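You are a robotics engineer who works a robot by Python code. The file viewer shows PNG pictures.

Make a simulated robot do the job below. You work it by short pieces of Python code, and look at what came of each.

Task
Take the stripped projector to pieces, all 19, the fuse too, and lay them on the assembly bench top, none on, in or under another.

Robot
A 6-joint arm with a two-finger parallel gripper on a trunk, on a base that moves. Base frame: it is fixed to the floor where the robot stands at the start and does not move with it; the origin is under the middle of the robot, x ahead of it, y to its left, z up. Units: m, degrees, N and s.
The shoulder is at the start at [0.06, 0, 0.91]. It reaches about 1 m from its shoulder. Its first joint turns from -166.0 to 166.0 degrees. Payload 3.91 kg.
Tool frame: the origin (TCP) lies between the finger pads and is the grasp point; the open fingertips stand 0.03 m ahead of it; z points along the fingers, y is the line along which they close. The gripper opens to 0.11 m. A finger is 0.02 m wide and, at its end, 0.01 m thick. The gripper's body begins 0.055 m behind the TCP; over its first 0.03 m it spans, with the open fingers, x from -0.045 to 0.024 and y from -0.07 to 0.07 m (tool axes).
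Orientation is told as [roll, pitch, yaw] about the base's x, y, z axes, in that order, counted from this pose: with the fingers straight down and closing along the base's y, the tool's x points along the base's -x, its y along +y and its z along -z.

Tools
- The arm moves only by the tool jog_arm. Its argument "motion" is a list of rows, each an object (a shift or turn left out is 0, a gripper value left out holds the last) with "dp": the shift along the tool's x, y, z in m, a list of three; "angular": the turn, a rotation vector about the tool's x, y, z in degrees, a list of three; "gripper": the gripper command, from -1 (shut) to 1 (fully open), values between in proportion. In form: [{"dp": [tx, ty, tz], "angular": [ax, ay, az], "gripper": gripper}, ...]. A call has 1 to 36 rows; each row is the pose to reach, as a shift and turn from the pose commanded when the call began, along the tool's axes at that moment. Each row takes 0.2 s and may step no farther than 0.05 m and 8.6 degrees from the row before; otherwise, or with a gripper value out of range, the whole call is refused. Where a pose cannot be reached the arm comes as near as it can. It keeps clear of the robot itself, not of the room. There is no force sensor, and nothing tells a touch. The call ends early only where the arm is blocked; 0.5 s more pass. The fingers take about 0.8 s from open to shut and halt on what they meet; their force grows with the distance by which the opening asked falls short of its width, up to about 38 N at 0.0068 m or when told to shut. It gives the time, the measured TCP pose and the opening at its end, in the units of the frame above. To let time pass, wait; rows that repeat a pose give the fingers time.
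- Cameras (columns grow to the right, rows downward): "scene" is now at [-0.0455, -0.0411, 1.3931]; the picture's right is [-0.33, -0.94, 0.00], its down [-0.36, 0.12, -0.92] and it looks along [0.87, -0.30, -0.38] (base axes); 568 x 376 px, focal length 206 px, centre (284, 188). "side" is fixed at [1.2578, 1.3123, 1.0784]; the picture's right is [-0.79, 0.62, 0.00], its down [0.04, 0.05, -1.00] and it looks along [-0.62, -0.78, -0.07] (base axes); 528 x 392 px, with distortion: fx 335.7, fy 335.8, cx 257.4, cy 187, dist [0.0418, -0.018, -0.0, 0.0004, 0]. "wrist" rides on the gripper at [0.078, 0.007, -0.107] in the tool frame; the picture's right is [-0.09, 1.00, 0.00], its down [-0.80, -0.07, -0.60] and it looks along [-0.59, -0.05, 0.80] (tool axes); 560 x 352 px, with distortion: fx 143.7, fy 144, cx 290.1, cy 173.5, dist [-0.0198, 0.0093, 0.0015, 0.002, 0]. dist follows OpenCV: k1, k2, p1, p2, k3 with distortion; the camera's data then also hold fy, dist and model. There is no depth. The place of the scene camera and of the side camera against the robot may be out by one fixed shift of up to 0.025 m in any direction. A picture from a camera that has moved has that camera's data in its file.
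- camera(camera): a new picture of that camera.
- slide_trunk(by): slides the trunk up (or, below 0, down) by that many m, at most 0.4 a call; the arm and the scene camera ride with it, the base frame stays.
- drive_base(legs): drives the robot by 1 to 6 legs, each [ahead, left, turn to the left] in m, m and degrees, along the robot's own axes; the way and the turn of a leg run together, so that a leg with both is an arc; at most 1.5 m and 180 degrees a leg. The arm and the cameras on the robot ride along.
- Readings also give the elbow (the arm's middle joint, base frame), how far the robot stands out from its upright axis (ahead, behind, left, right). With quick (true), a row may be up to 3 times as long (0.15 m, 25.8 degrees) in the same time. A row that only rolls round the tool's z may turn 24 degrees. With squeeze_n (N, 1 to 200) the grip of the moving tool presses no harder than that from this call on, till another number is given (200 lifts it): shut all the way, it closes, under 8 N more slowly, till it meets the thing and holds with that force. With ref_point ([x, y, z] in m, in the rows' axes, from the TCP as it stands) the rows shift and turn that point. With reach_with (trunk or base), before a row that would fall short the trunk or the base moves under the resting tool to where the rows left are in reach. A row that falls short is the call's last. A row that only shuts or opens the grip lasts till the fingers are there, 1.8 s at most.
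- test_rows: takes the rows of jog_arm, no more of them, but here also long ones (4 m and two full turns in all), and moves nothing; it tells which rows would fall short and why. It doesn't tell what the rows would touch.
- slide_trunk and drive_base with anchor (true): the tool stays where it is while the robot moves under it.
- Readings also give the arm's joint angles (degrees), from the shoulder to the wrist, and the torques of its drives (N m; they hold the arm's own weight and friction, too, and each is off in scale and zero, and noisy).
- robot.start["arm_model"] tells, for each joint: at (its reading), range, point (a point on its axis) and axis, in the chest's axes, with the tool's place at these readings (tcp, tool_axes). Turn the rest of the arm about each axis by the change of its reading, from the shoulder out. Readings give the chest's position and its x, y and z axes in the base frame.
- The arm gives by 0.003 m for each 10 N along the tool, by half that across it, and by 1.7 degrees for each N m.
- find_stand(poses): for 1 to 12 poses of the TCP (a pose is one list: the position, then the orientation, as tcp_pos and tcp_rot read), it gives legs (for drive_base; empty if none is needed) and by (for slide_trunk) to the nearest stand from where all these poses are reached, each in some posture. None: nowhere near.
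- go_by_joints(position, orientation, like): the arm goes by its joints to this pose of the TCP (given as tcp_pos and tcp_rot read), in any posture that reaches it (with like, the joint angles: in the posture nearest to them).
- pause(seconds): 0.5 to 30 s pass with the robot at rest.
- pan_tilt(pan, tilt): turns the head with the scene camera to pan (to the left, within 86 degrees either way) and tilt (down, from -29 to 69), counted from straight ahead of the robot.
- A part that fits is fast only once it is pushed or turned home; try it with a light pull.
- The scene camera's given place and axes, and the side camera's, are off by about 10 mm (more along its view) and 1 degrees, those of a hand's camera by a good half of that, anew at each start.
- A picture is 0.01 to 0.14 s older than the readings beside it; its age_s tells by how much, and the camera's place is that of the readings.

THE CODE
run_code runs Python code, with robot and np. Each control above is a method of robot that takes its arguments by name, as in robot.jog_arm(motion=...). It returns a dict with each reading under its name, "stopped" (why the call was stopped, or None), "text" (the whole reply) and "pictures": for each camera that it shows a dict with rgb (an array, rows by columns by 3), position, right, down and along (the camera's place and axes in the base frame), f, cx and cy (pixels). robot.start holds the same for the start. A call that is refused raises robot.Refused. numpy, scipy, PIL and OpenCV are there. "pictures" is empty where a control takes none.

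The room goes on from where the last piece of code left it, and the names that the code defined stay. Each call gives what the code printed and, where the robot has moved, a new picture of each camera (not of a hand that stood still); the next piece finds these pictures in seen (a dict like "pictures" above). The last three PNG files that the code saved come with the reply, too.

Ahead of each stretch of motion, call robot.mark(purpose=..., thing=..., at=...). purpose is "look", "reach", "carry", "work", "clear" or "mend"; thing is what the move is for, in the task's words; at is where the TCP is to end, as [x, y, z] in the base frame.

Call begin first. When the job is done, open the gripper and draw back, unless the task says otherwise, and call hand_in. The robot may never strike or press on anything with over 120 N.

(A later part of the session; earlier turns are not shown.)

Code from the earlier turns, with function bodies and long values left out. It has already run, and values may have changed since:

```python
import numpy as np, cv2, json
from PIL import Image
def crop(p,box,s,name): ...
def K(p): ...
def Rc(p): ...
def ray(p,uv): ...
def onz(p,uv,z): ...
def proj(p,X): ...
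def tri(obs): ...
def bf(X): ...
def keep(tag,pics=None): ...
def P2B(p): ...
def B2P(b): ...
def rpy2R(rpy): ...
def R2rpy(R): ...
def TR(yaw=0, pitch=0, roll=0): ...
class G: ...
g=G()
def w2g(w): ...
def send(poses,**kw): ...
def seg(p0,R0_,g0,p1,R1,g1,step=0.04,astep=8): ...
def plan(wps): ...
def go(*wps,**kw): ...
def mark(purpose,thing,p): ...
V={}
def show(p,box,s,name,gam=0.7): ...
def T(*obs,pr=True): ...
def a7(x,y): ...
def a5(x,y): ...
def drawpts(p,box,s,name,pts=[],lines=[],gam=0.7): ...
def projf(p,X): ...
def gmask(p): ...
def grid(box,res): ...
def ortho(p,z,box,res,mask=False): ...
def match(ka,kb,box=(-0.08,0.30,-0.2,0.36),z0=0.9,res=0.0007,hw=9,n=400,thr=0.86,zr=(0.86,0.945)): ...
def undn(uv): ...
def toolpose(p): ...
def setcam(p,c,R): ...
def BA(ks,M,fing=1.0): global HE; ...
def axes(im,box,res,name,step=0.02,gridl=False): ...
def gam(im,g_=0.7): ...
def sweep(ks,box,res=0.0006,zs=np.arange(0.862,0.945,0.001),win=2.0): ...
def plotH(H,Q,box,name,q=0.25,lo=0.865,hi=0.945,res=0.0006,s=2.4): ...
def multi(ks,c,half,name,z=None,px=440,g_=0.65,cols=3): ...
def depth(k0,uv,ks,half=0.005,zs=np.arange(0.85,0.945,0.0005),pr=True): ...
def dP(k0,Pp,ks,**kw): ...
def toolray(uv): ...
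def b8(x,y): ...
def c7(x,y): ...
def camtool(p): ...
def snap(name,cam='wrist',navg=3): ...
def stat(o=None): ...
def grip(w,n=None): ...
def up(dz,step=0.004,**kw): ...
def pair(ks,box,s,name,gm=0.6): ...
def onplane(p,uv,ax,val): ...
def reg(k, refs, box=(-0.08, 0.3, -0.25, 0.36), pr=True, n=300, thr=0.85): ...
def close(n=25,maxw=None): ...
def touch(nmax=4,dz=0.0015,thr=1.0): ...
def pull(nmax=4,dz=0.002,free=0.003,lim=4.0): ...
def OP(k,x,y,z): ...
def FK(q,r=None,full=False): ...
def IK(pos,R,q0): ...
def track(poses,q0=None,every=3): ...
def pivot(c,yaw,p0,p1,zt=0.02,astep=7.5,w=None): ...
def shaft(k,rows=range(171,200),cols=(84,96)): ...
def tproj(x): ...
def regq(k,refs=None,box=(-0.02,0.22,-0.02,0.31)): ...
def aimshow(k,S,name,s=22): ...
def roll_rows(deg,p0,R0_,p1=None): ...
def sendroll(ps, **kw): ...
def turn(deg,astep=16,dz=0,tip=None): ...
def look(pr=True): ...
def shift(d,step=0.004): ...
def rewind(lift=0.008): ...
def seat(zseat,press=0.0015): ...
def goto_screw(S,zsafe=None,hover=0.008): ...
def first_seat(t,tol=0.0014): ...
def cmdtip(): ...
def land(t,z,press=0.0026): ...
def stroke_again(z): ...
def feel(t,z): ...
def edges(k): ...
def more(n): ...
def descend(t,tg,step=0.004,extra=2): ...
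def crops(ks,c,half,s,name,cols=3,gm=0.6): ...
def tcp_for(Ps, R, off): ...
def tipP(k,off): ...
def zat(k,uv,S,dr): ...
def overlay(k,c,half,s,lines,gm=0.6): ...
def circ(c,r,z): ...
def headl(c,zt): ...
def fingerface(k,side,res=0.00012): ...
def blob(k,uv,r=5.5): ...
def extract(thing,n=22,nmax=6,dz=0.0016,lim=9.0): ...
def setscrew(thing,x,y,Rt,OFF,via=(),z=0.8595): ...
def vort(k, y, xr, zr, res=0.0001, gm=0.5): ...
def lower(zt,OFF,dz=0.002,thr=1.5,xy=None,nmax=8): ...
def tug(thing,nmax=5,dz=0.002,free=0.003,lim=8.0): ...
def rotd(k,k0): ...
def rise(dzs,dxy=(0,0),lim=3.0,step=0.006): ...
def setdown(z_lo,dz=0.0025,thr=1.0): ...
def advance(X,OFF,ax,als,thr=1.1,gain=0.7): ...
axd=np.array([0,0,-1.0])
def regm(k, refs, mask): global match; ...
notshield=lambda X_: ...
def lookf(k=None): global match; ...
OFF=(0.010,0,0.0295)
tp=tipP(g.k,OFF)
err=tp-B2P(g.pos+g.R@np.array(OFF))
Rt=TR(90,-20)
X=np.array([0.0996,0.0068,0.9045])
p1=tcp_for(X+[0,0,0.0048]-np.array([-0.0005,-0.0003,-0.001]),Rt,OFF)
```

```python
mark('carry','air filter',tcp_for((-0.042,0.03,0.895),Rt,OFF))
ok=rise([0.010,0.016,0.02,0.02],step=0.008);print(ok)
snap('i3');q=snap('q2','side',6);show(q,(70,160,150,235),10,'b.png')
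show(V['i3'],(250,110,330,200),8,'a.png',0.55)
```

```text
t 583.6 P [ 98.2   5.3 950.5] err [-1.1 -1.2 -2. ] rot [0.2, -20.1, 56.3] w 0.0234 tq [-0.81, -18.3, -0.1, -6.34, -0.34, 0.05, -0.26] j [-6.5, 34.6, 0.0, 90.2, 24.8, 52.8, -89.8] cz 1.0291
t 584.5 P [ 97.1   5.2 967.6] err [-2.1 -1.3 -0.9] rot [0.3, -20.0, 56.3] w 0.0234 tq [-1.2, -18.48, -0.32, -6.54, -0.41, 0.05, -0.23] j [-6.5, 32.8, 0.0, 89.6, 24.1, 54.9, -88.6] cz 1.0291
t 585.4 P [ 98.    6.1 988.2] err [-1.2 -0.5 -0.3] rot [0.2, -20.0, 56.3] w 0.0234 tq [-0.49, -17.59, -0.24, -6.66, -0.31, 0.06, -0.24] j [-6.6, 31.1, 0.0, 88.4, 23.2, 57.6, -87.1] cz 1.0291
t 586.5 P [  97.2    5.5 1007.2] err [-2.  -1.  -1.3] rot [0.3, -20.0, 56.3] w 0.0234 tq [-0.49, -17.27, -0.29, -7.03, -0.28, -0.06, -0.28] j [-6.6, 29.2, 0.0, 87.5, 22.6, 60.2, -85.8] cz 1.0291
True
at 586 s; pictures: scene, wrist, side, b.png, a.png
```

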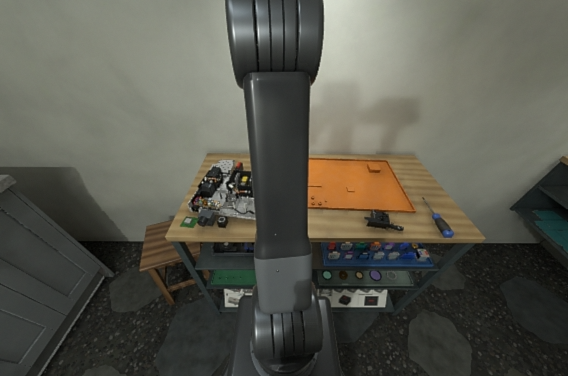

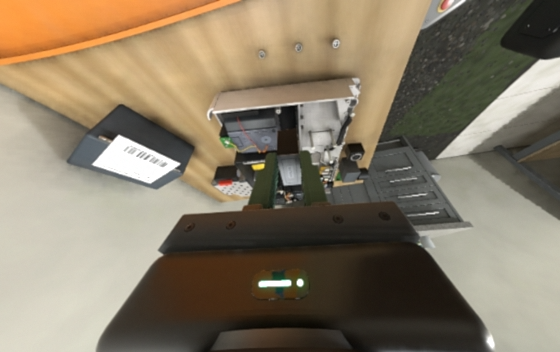

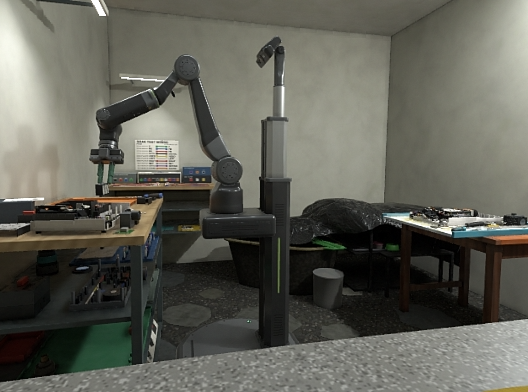

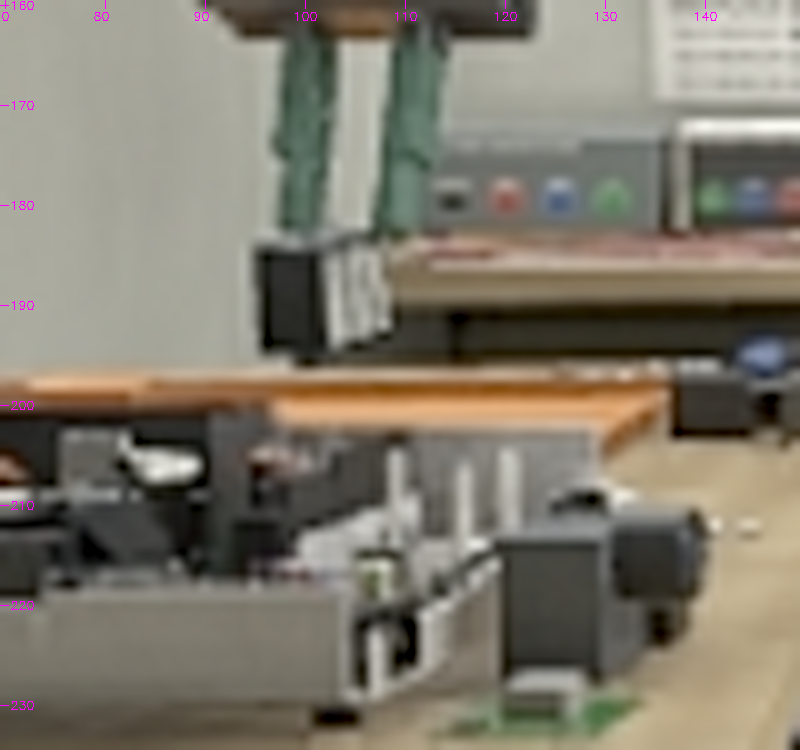

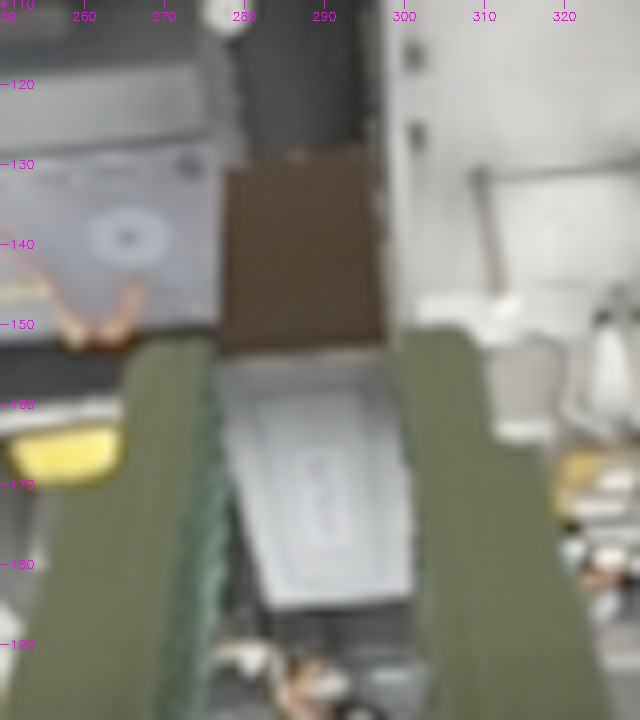

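```python
tg=tcp_for((-0.040,0.028,0.8925),Rt,OFF);print(tg)
go({'p':[tg[0]+0.01,tg[1],1.0]},{'p':tg+[0,0,0.045]},{'p':tg+[0,0,0.014],'step':0.02},{'p':tg,'step':0.007})
ok=setdown(0.908,dz=0.002,thr=0.9);print(ok)
snap('i4')
if ok:
    up(0.001)
    mark('clear','air filter',B2P(g.pos)+[0,0,0.06])
    grip(0.034,200)
    b0=B2P(g.pos)
    go({'p':b0+[0,-0.002,0.016],'step':0.016},{'p':b0+[0,-0.005,0.06]})
snap('i5');pair(['i4','i5'],(240,100,340,200),6,'a.png',0.6)
```

```text
[-0.04    0.0273  0.9236]
t 588.7 P [-41.6  26.5 922.8] err [-1.6 -0.8 -0.8] rot [0.1, -20.0, 56.3] w 0.0234 tq [-0.47, -13.85, -0.11, -4.41, -0.26, 0.06, -0.23] j [-15.9, 25.6, 0.0, 112.2, 30.8, 37.7, -89.5] cz 1.0291
t 589.2 P [-40.   26.9 921.6] err [ 0.  -0.4 -0. ] rot [0.1, -20.1, 56.4] w 0.0234 tq [-0.64, -13.49, -0.29, -4.03, -0.1, -0.1, -0.31] j [-15.9, 25.9, 0.0, 112.2, 30.9, 37.5, -89.7] cz 1.0291
t 589.7 P [-41.   26.1 919.2] err [-1.  -1.2 -0.4] rot [0.1, -20.1, 56.4] w 0.0234 tq [-0.61, -13.78, -0.13, -4.17, -0.24, -0.03, -0.26] j [-15.8, 26.2, 0.0, 112.3, 31.3, 37.2, -90.3] cz 1.0291
t 590.2 P [-42.3  26.6 917.6] err [-2.3 -0.7 -0. ] rot [0.1, -20.1, 56.4] w 0.0234 tq [-0.25, -13.57, 0.13, -3.96, -0.15, -0.09, -0.26] j [-15.8, 26.4, 0.0, 112.4, 31.5, 36.9, -90.4] cz 1.0291
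t 590.6 P [-42.   26.9 917.3] err [-2.  -0.4  1.7] rot [0.1, -20.2, 56.4] w 0.0234 tq [-0.39, -12.01, -0.07, -3.88, -0.23, -0.13, -0.2] j [-15.7, 26.6, 0.0, 112.3, 31.7, 37.0, -90.8] cz 1.0294
True
t 590.9 P [-41.9  26.8 917.3] err [-1.9 -0.5  0.7] rot [0.2, -20.2, 56.4] w 0.0234 tq [-0.58, -12.93, -0.17, -3.64, -0.23, -0.17, -0.26] j [-15.7, 26.6, 0.0, 112.3, 31.7, 37.0, -90.7] cz 1.0294
t 591.8 P [-42.3  27.5 915.9] err [-2.3  0.2 -0.7] rot [0.2, -20.2, 56.4] w 0.0345 tq [-0.68, -14.04, -0.13, -3.91, -0.17, -0.04, -0.24] j [-15.8, 26.7, 0.0, 112.3, 31.7, 36.9, -90.7] cz 1.0293
t 593.2 P [-40.2  21.5 976.5] err [-0.2 -0.8 -0.1] rot [0.2, -20.2, 56.4] w 0.0345 tq [-0.5, -11.23, -0.11, -5.51, -0.19, -0.08, -0.29] j [-15.4, 18.3, 0.0, 110.2, 26.0, 46.2, -83.5] cz 1.0293
at 593 s; pictures: scene, wrist, side, a.png
```

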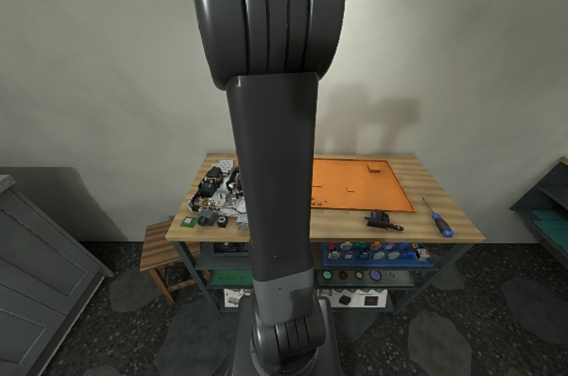

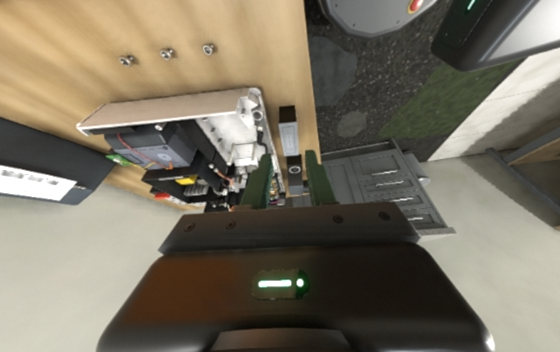

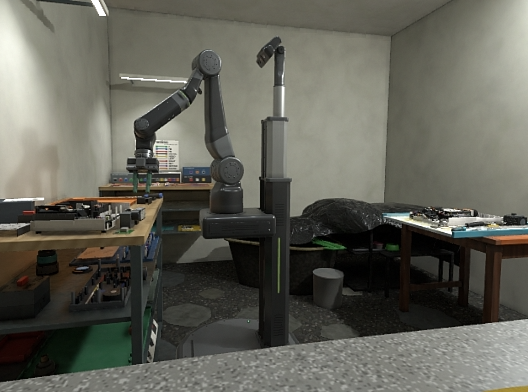

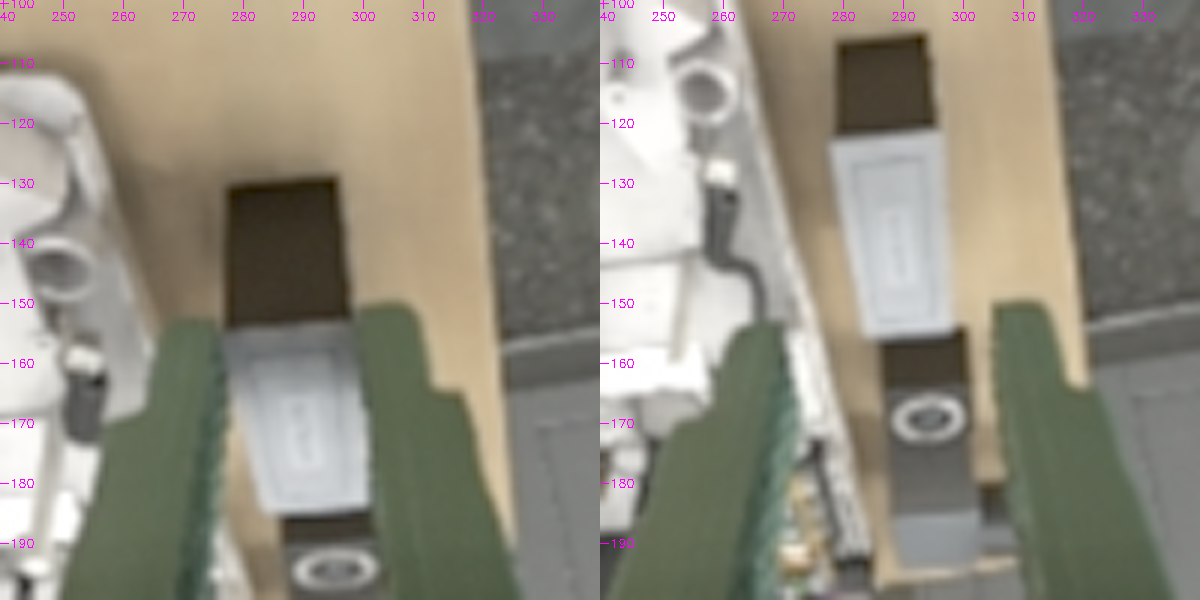

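```python
Rt=TR(90);OFF=(0,0,0.030);X=np.array([0.1510,0.0645,0.899]);tg=X+[0,0,0.03]
mark('reach','blower',tg)
go({'p':[0.02,0.035,0.99],'R':TR(90,-12),'w':0.05},{'p':tg+[0,0.001,0.055],'R':Rt,'w':0.080},{'p':tg+[0.0,0.0015,0.027],'step':0.014})
g.mask=lambda X_:(X_[2]<0.924 or X_[1]>0.2) and not(0.083<X_[0]<0.114 and X_[1]<0.075)
REF2=['st','t163','h5','w5','h4','t157']
t=lookf()
multi([g.k,'t163','h4'],(0.150,0.045,0.9125),(0.06,0.045),'a.png',g_=0.5,px=440)
show(V['i5'],(70,90,250,215),6,'b.png',0.5)
show(V[g.k],(200,60,380,200),6,'c.png',0.5)
```

```text
t 595.5 P [147.1  65.6 955.5] err [-3.9 -0.4 -0.5] rot [-0.1, 0.0, 56.7] w 0.0804 tq [-1.05, -22.14, -0.13, -6.85, -0.71, 0.04, -0.22] j [-19.2, 41.6, 0.0, 78.6, -0.2, 59.7, -62.5] cz 1.0302
   t176 tcp [149.3  64.5 954.3] cmd [151.  66. 956.]
at 595 s; pictures: scene, wrist, side, a.png, b.png, c.png
```

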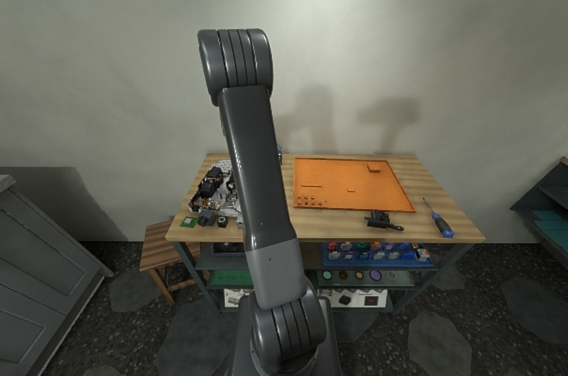

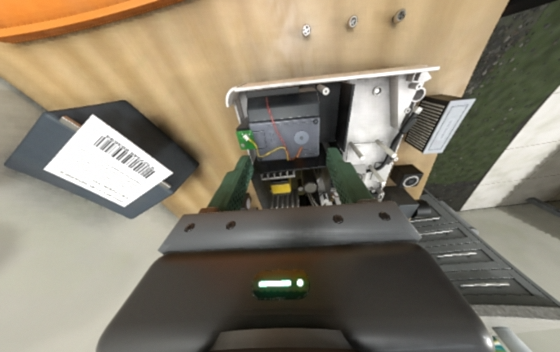

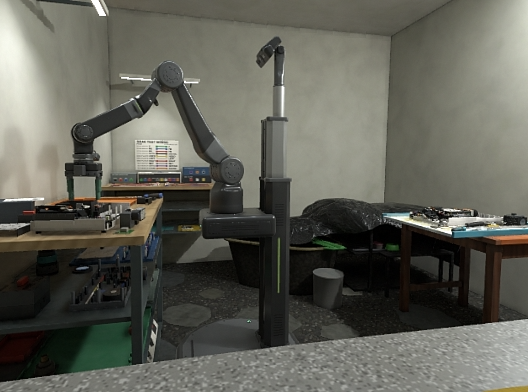

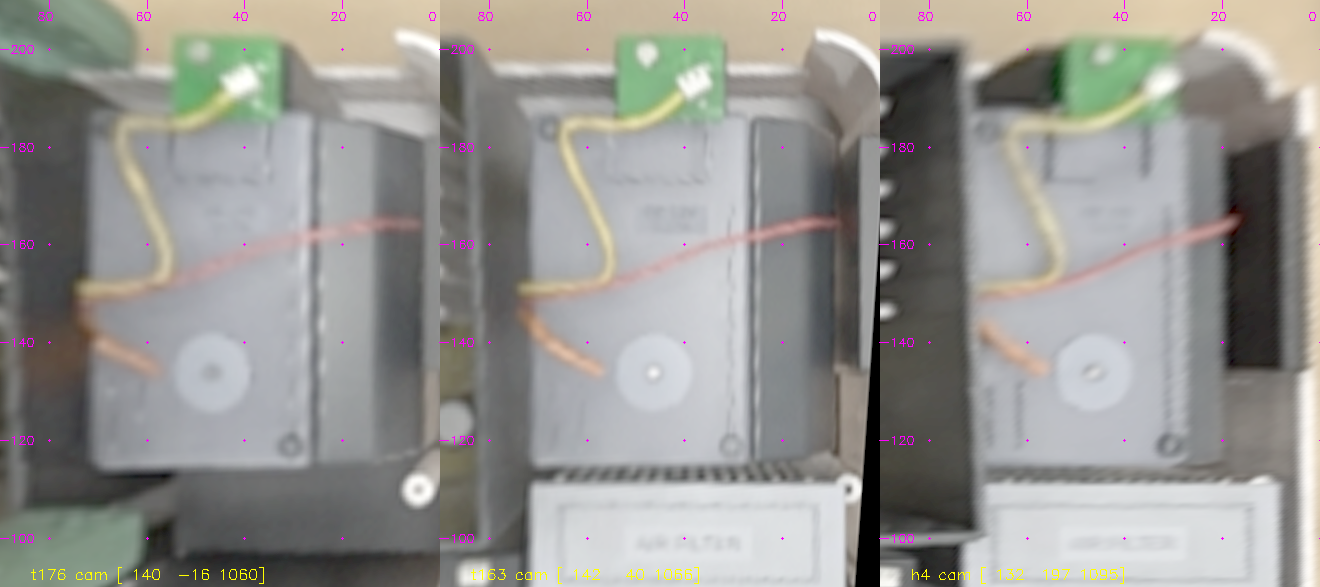

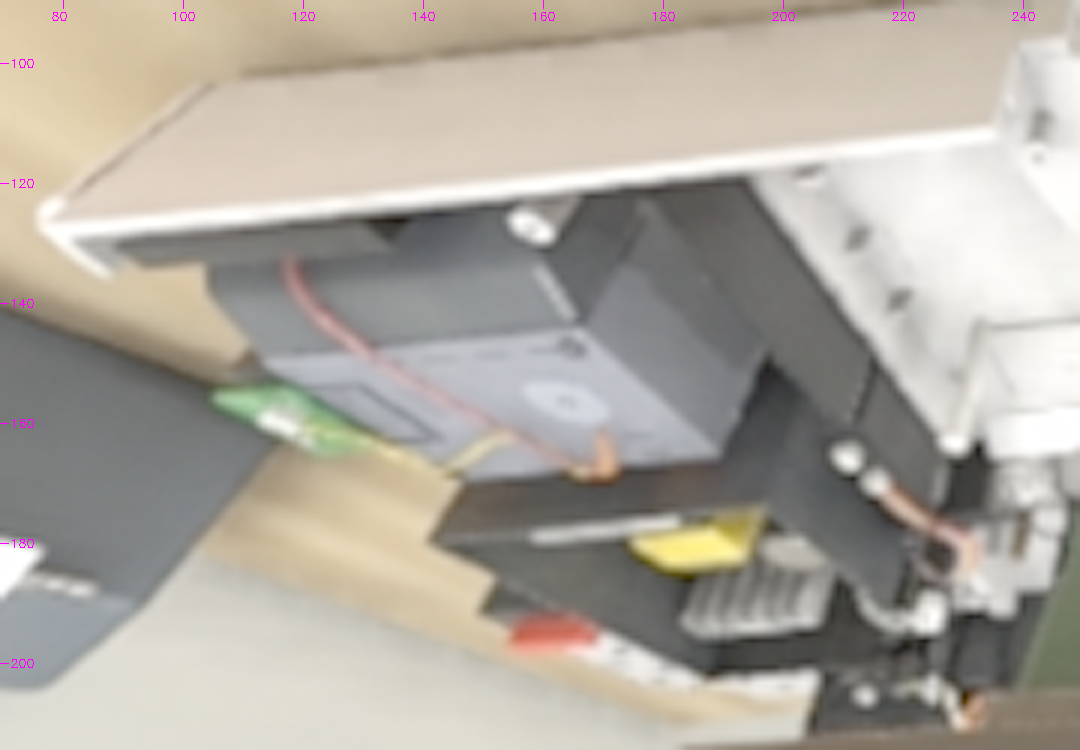

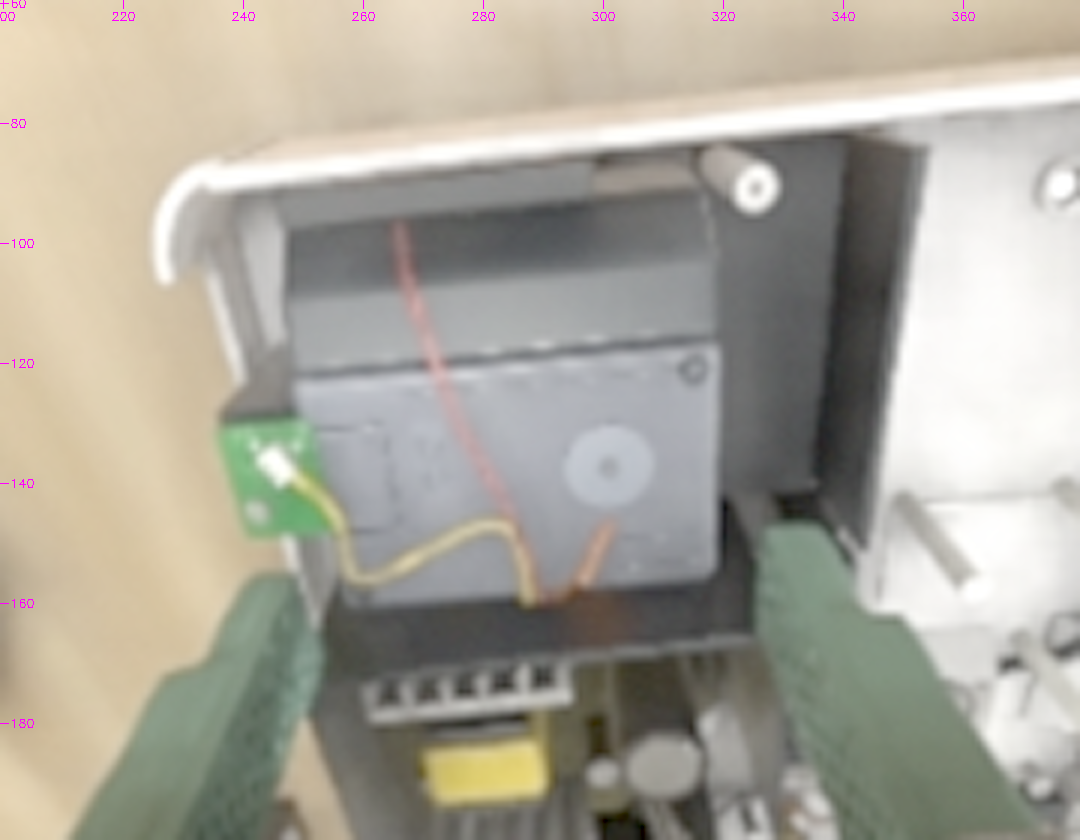

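```python
X=np.array([0.1507,0.0653,0.900])
ok=advance(X,OFF,axd,[-0.017,-0.011,-0.005,0.0]);print(ok)
show(V[g.k],(200,60,380,200),6,'c.png',0.5)
```

```text
t 596.4 P [148.9  65.4 948.7] err [-3.  -1.1 -0. ] rot [-0.1, 0.0, 56.7] w 0.0804 tq [-0.64, -21.82, -0.27, -7.01, -0.69, -0.1, -0.3] j [-19.2, 42.3, 0.0, 78.6, -0.2, 58.9, -62.4] cz 1.0302
   t177 tcp [150.6  65.9 947.9] cmd [151.8  66.6 948.7]
   lat [0.1 0.6 0. ] along -17.9
t 597.0 P [151.   65.8 941.3] err [-0.8 -0.4 -0.6] rot [-0.1, 0.0, 56.7] w 0.0804 tq [-0.58, -22.49, -0.07, -6.57, -0.71, -0.07, -0.28] j [-19.2, 43.0, 0.0, 78.7, -0.1, 58.2, -62.5] cz 1.0302
   t178 tcp [151.7  65.8 940.7] cmd [151.8  66.2 941.9]
   lat [1.1 0.5 0. ] along -10.7
t 597.9 P [148.6  65.5 935.3] err [-2.4 -0.4 -0.9] rot [-0.1, 0.0, 56.7] w 0.0804 tq [-0.61, -22.73, 0.04, -6.0, -0.72, 0.09, -0.23] j [-19.1, 43.3, 0.0, 79.3, -0.2, 57.2, -62.5] cz 1.0302
   t179 tcp [151.1  64.8 934.9] cmd [151.   65.8 936.2]
   lat [ 0.5 -0.5  0. ] along -4.9
t 598.5 P [149.7  65.4 930.4] err [-0.9 -0.8 -0.9] rot [-0.1, 0.0, 56.7] w 0.0804 tq [-0.39, -22.31, -0.19, -6.07, -0.72, -0.11, -0.3] j [-19.1, 43.8, 0.0, 79.5, -0.2, 56.6, -62.5] cz 1.0302
   t180 tcp [150.8  64.4 930.1] cmd [150.6  66.2 931.3]
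   lat [ 0.3 -0.9  0. ] along -0.1
True
at 599 s; pictures: scene, wrist, side, c.png
```

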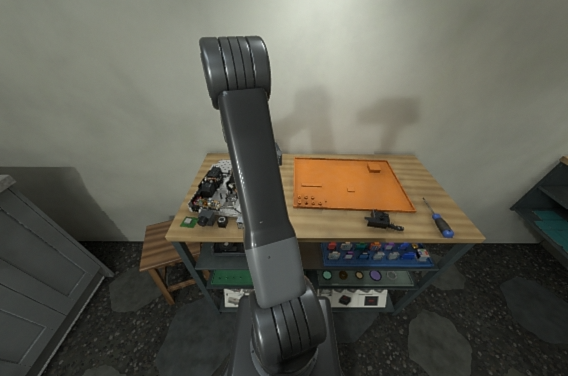

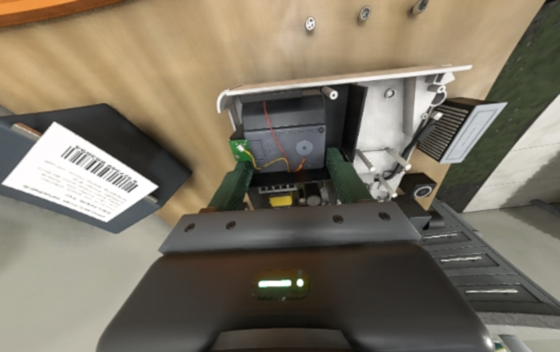

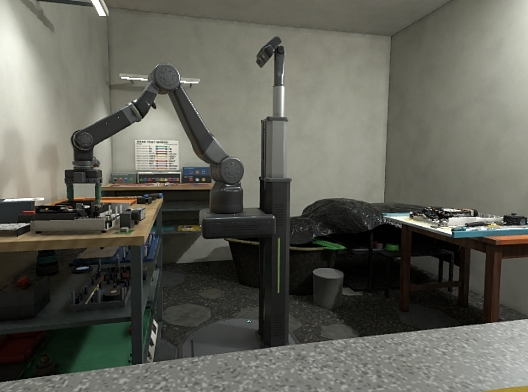

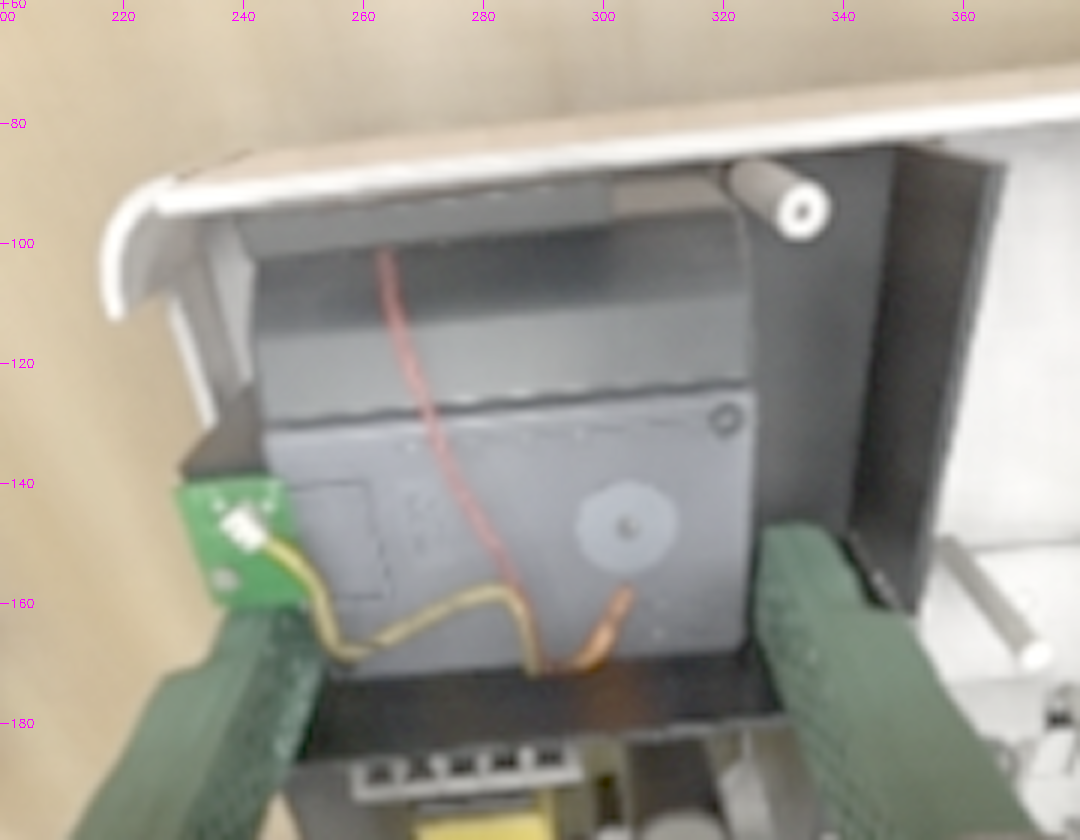

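```python
close(30,0.076)
snap('j1')
print(tug('blower',nmax=4,lim=4.5))
snap('j2')
def anag(a,b,name,box=(150,0,450,215),s=4):
    a_=V[a]['rgb'].astype(float).mean(2);b_=V[b]['rgb'].astype(float).mean(2)
    im=(np.clip(np.dstack([a_,b_,b_])/255,0,1)**0.6*255).astype(np.uint8)[box[1]:box[3],box[0]:box[2]]
    Image.fromarray(cv2.resize(im,None,fx=s,fy=s,interpolation=cv2.INTER_CUBIC)).save(name)
anag('j1','j2','a.png')
```

```text
t 599.5 P [149.   65.1 929.2] err [-1.7 -1.1 -2.1] rot [-0.1, 0.1, 56.5] w 0.0733 tq [-1.81, -22.81, -0.02, -5.04, -0.21, 0.65, -0.27] j [-19.2, 43.8, 0.0, 79.5, -0.2, 56.6, -62.4] cz 1.0302
t 600.0 P [148.6  65.  929.2] err [-2.1 -1.2 -4.1] rot [-0.2, 0.1, 56.4] w 0.0732 tq [-0.67, -25.12, -0.17, -8.01, -0.98, 0.98, -0.27] j [-19.1, 43.8, 0.0, 79.5, -0.2, 56.5, -62.3] cz 1.0301
t 600.5 P [150.6  65.3 929.6] err [ 0.  -0.9 -5.7] rot [-0.3, 0.2, 56.4] w 0.0732 tq [-1.45, -27.78, -0.13, -9.59, -0.88, 0.58, -0.62] j [-19.2, 43.6, 0.0, 79.7, -0.4, 56.4, -62.1] cz 1.0297
holds
False
at 601 s; pictures: scene, wrist, side, a.png
```

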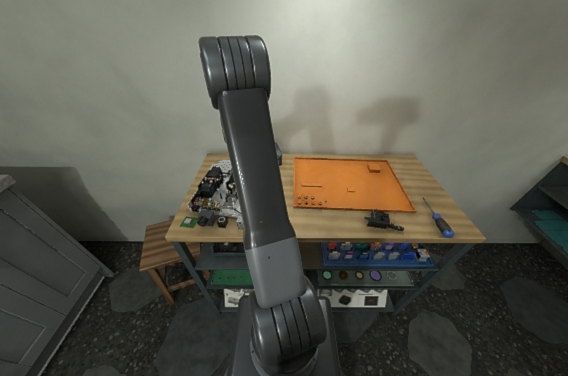

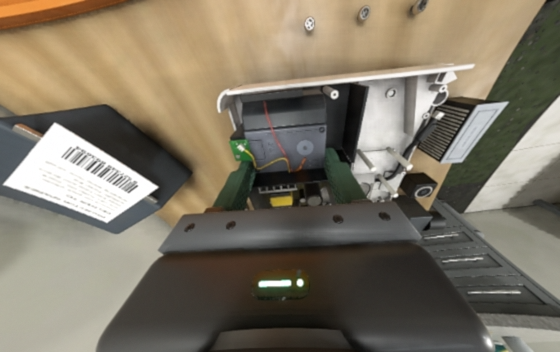

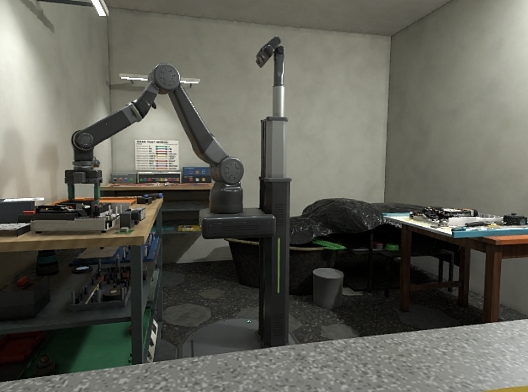

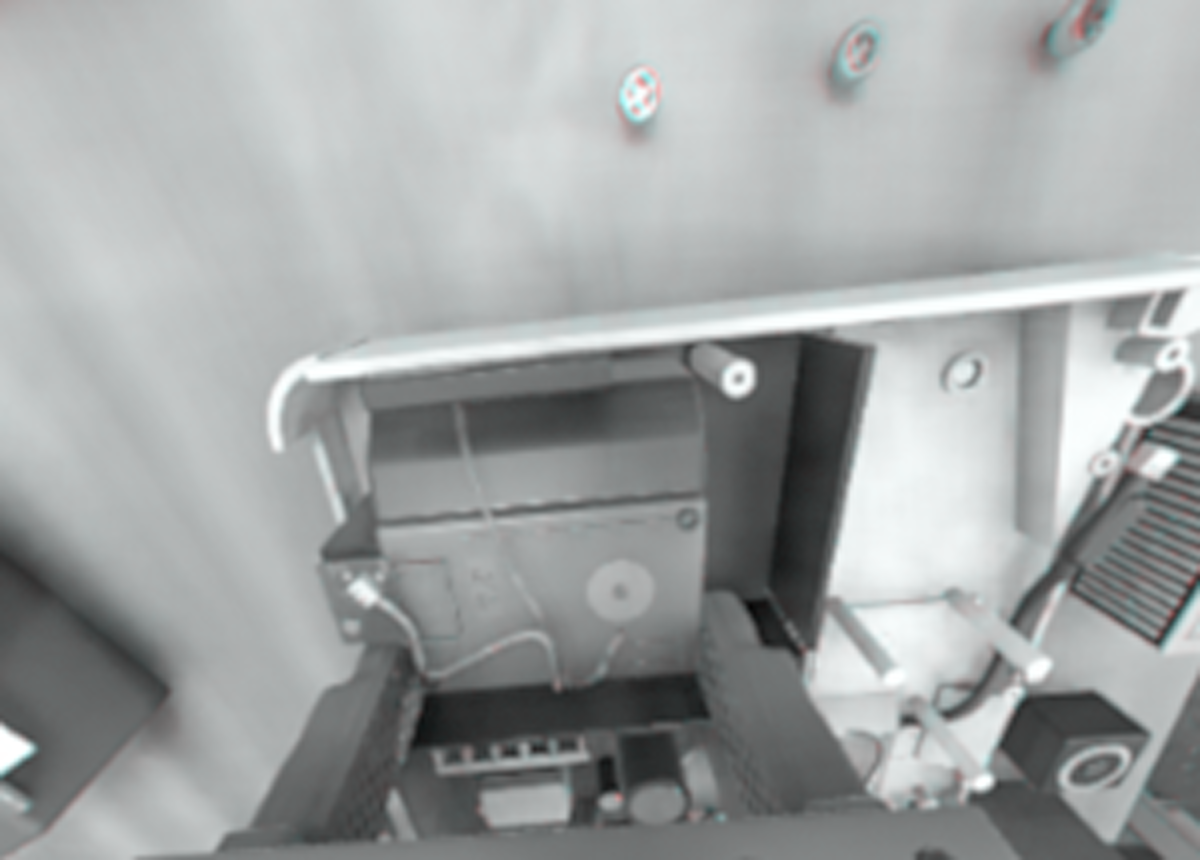

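```python
up(0.002);up(0.002)
snap('j3');anag('j1','j3','a.png')
```

```text
t 601.0 P [149.9  65.9 932.3] err [-0.7 -0.3 -5. ] rot [-0.2, 0.4, 56.5] w 0.0732 tq [-1.37, -29.14, -0.16, -9.51, -1.12, 0.08, -0.11] j [-19.3, 43.6, 0.0, 79.6, -0.5, 56.8, -62.0] cz 1.0297
t 601.7 P [149.   66.9 933.1] err [-1.7  0.7 -6.2] rot [-0.1, 0.5, 56.5] w 0.0732 tq [0.33, -29.53, -0.12, -9.74, -1.28, -0.16, -0.31] j [-19.4, 43.4, 0.0, 79.4, -0.6, 57.2, -61.8] cz 1.0298
at 602 s; pictures: scene, wrist, side, a.png
```

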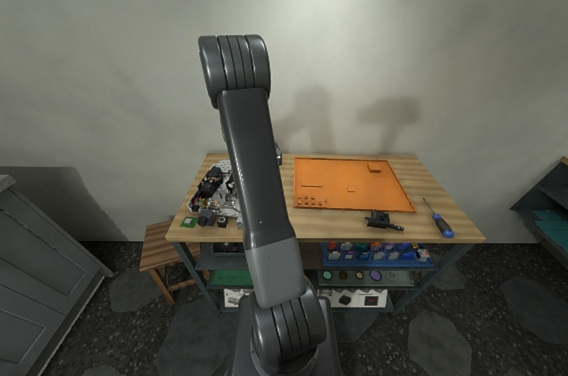

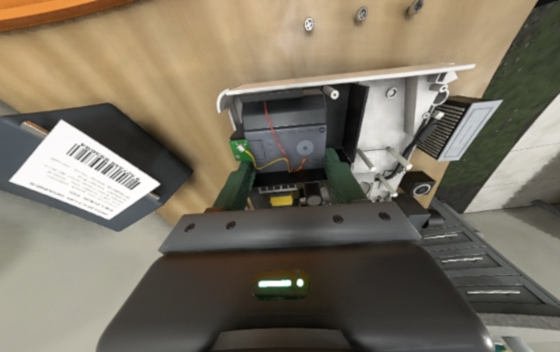

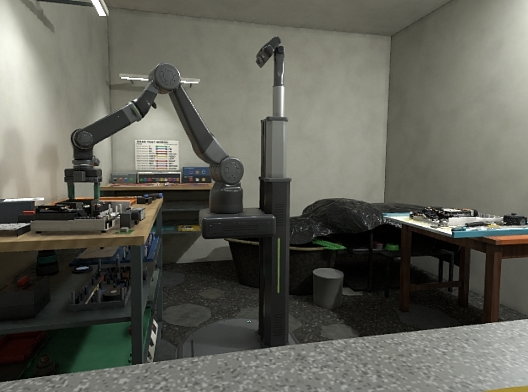

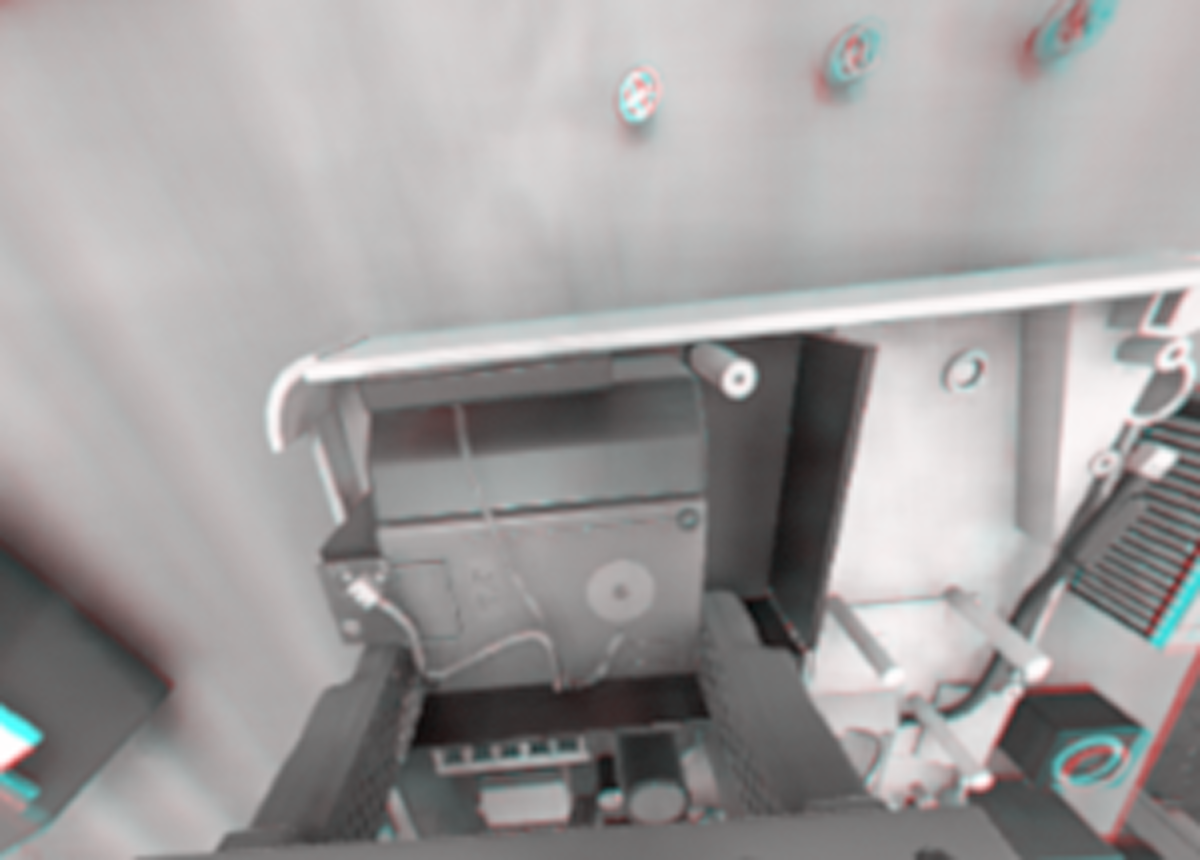

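```python
mark('clear','blower',B2P(g.pos)+[0,0,0.05])
go({'p':B2P(V['j1']['cmd'][0])+[0,0,-0.001],'step':0.002})
grip(0.081,200)
b0=B2P(g.pos);go({'p':b0+[0,-0.0005,0.02],'step':0.01},{'p':b0+[0,0.0,0.06]})
t=lookf()
multi(['t148','h3','h4','t140','f1','w2'],(0.140,0.262,0.915),(0.085,0.05),'a.png',g_=0.4,px=330,cols=6)
show(V['t148'],(70,135,275,245),6,'b.png',0.4)
show(V['t141'],(95,140,275,250),6,'c.png',0.4)
```

```text
t 602.9 P [150.4  65.7 929.9] err [-0.3 -0.5 -0.4] rot [-0.1, -0.1, 56.6] w 0.0732 tq [-1.72, -22.94, -0.19, -7.05, -0.8, -0.78, 0.04] j [-19.0, 43.8, 0.0, 79.4, 0.2, 56.5, -62.8] cz 1.0301
t 604.0 P [149.5  65.8 929.2] err [-1.2 -0.4 -1.1] rot [-0.2, -0.1, 56.5] w 0.0812 tq [-0.3, -22.01, -0.14, -5.75, -0.67, 0.01, -0.2] j [-19.1, 43.8, 0.0, 79.5, 0.1, 56.4, -62.6] cz 1.0299
t 605.4 P [148.5  64.1 991.3] err [-2.1 -2.1  1. ] rot [-0.2, -0.1, 56.5] w 0.0812 tq [-0.33, -21.5, 0.06, -7.31, -0.72, 0.05, -0.26] j [-18.9, 38.8, 0.0, 76.6, 0.1, 64.3, -62.8] cz 1.0299
   t181 tcp [150.2  64.1 990.6] cmd [150.6  66.2 990.3]
at 605 s; pictures: scene, wrist, side, a.png, b.png, c.png
```

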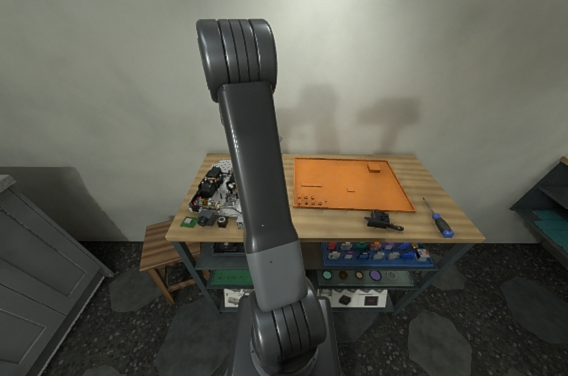

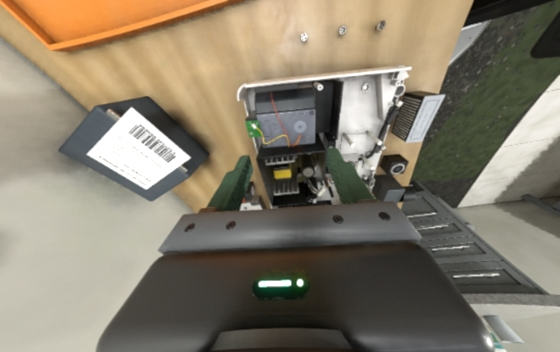

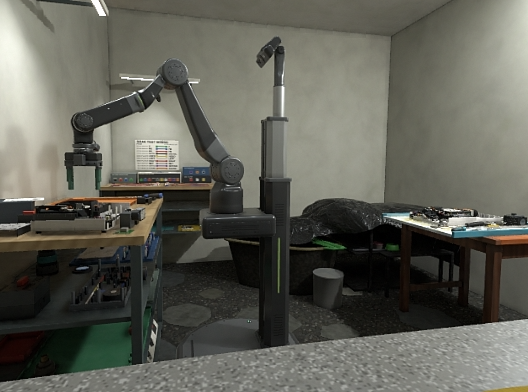

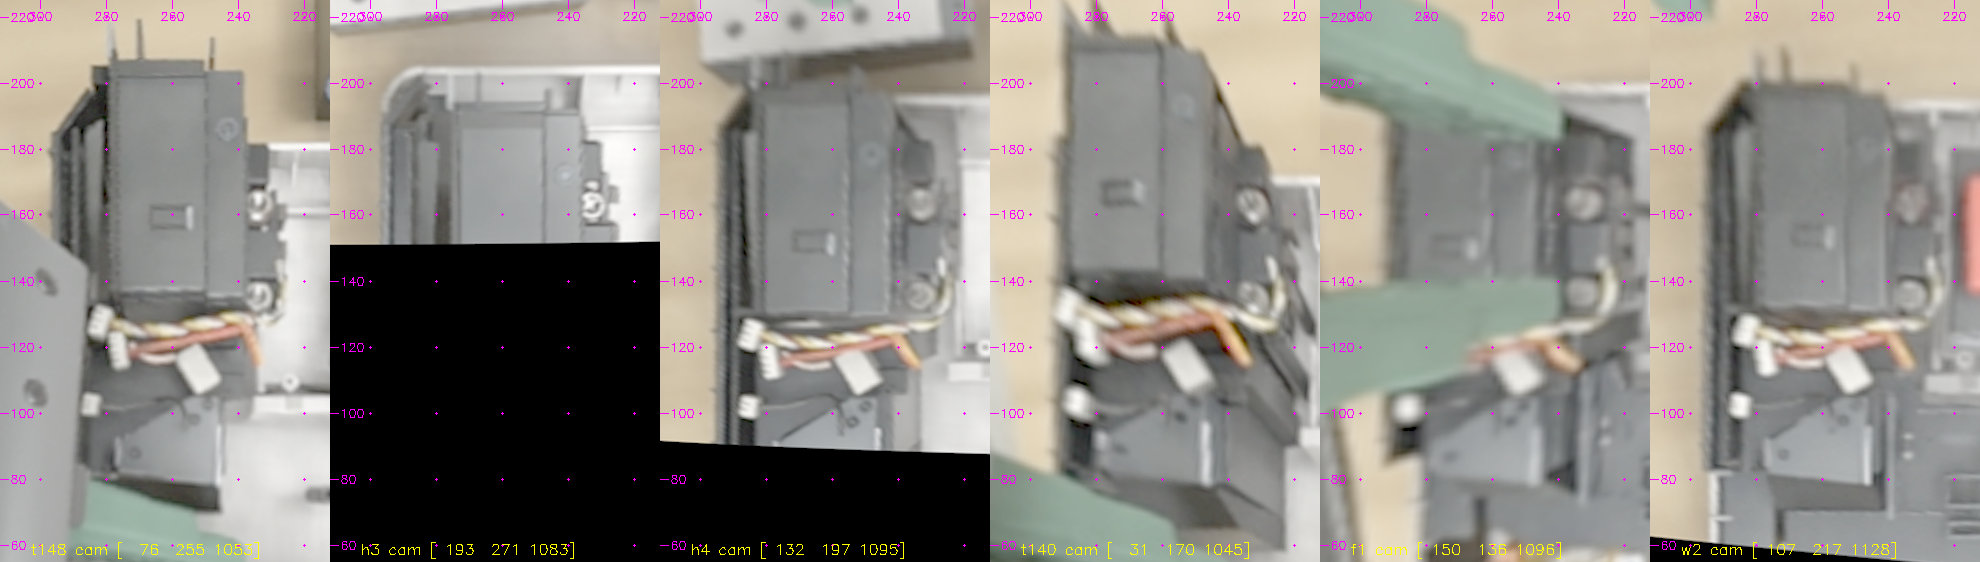

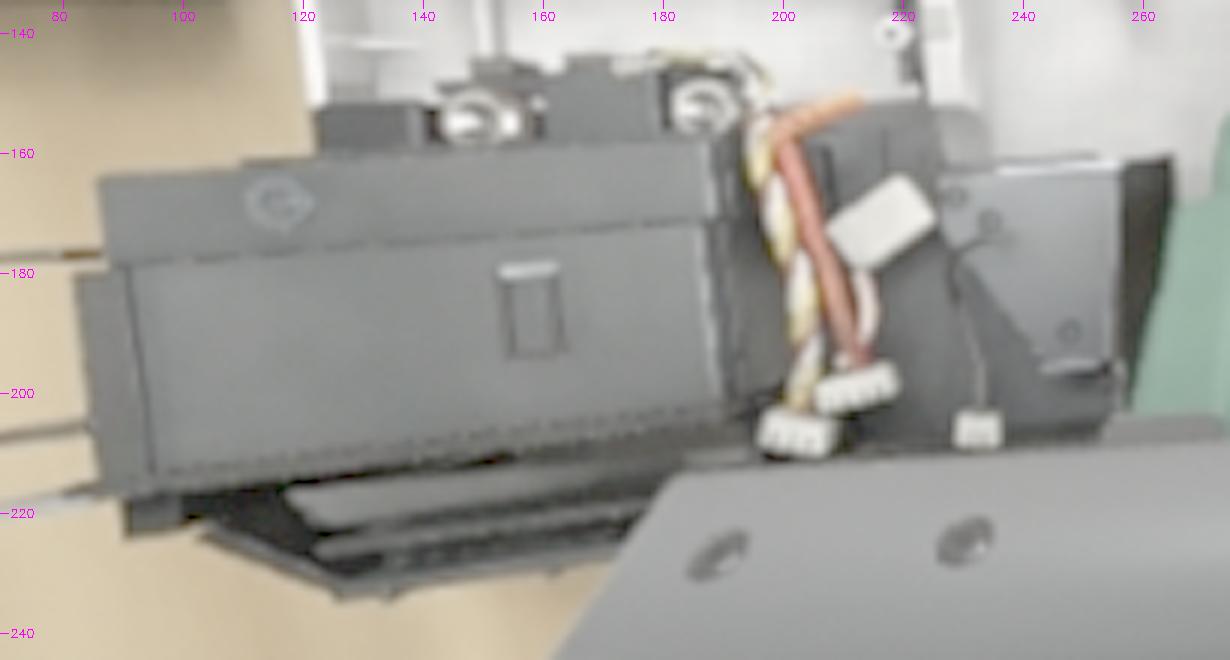

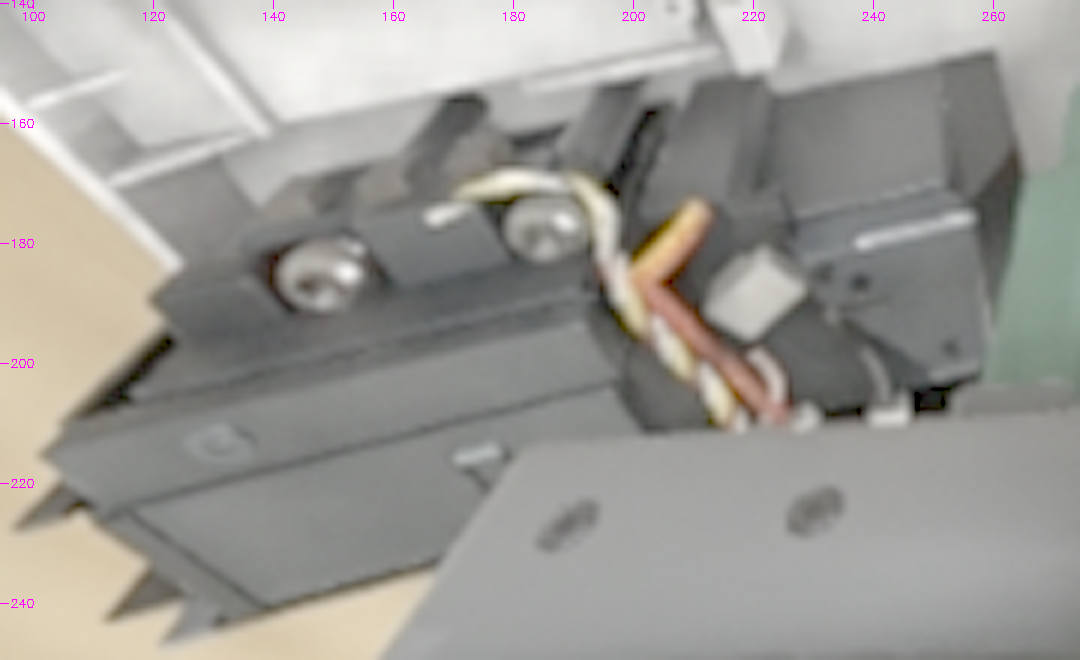

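```python
ks=['h3','h4','w2','w3','l2','l4']
for Pp in [(186,283,915),(186,288,915),(184,296,912),(196,284,915),(154,259,931),(178,247,931),(132,241,931),(125,282,922),(103,285,915),(119,277,922)]:
    print(Pp,end=' ');dP('t148',Pp,ks,half=0.004)
multi(['t148','h3','h4','w3','l2','w2'],(0.160,0.265,0.930),(0.04,0.04),'a.png',g_=0.4,px=420)
Rt=TR(0);X=np.array([0.152,0.2578,0.9205]);tg=X+[0,0,0.03]
mark('reach','exhaust fan',tg)
go({'p':tg+[0,-0.02,0.045],'R':TR(8),'w':0.05},{'p':tg+[0.001,0.002,0.03],'R':Rt,'w':0.044},{'p':tg+[0.001,0.002,0.018],'step':0.012})
g.mask=lambda X_:(X_[2]<0.924 or X_[1]>0.2)
REF2=['t148','h4','h5','w3','t140','w2']
t=lookf()
show(V[g.k],(210,70,370,210),7,'c.png',0.45)
```

```text
(186, 283, 915) [182.4 282.1 919.5] ncc [ 0.56  0.78  0.8   0.83 -0.45  0.77] each [922.  919.  918.5 930.5 910.5 919. ]
(186, 288, 915) [188.4 288.7 912. ] ncc [0.6  0.7  0.8  0.78 0.15 0.8 ] each [920.  916.5 912.5 929.  905.  915. ]
(184, 296, 912) [186.7 297.  908.5] ncc [0.9  0.96 0.97 0.97 0.82 0.97] each [911.5 909.5 909.5 913.  900.5 909.5]
(196, 284, 915) [201.2 285.3 909. ] ncc [0.44 0.38 0.7  0.93 0.58 0.87] each [895.5 897.  852.  922.  939.  912.5]
(154, 259, 931) [155.  259.  929.5] ncc [0.31 0.83 0.76 0.66 0.44 0.73] each [865.  930.5 930.  936.  926.  931.5]
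(178, 247, 931) [180.5 246.8 928. ] ncc [0.4  0.81 0.68 0.33 0.15 0.23] each [933.  929.  927.  902.  910.  873.5]
(132, 241, 931) [140.7 238.8 912. ] ncc [0.   0.18 0.57 0.03 0.21 0.56] each [853.  865.  913.5 858.5 903.5 911. ]
(125, 282, 922) [124.3 281.6 924. ] ncc [0.   0.85 0.83 0.75 0.69 0.79] each [884.5 924.5 850.  927.  918.5 926.5]
(103, 285, 915) [102.7 284.7 916.5] ncc [0.   0.91 0.9  0.79 0.45 0.86] each [850.  917.  916.  917.  910.  913.5]
(119, 277, 922) [118.5 276.7 923.5] ncc [0.   0.97 0.98 0.96 0.74 0.98] each [850.  924.  924.  921.5 918.  924. ]
t 608.7 P [150.3 260.3 966.7] err [-2.7  0.5 -1.8] rot [0.0, 0.0, -33.7] w 0.0441 tq [-0.39, -27.01, -0.17, -7.47, -0.75, 0.0, -0.3] j [-34.6, 51.7, 0.0, 56.9, 0.0, 71.3, 43.2] cz 1.0299
   t182 tcp [152.  260.9 966.8] cmd [153.  259.8 968.5]
at 609 s; pictures: scene, wrist, side, a.png, c.png
```

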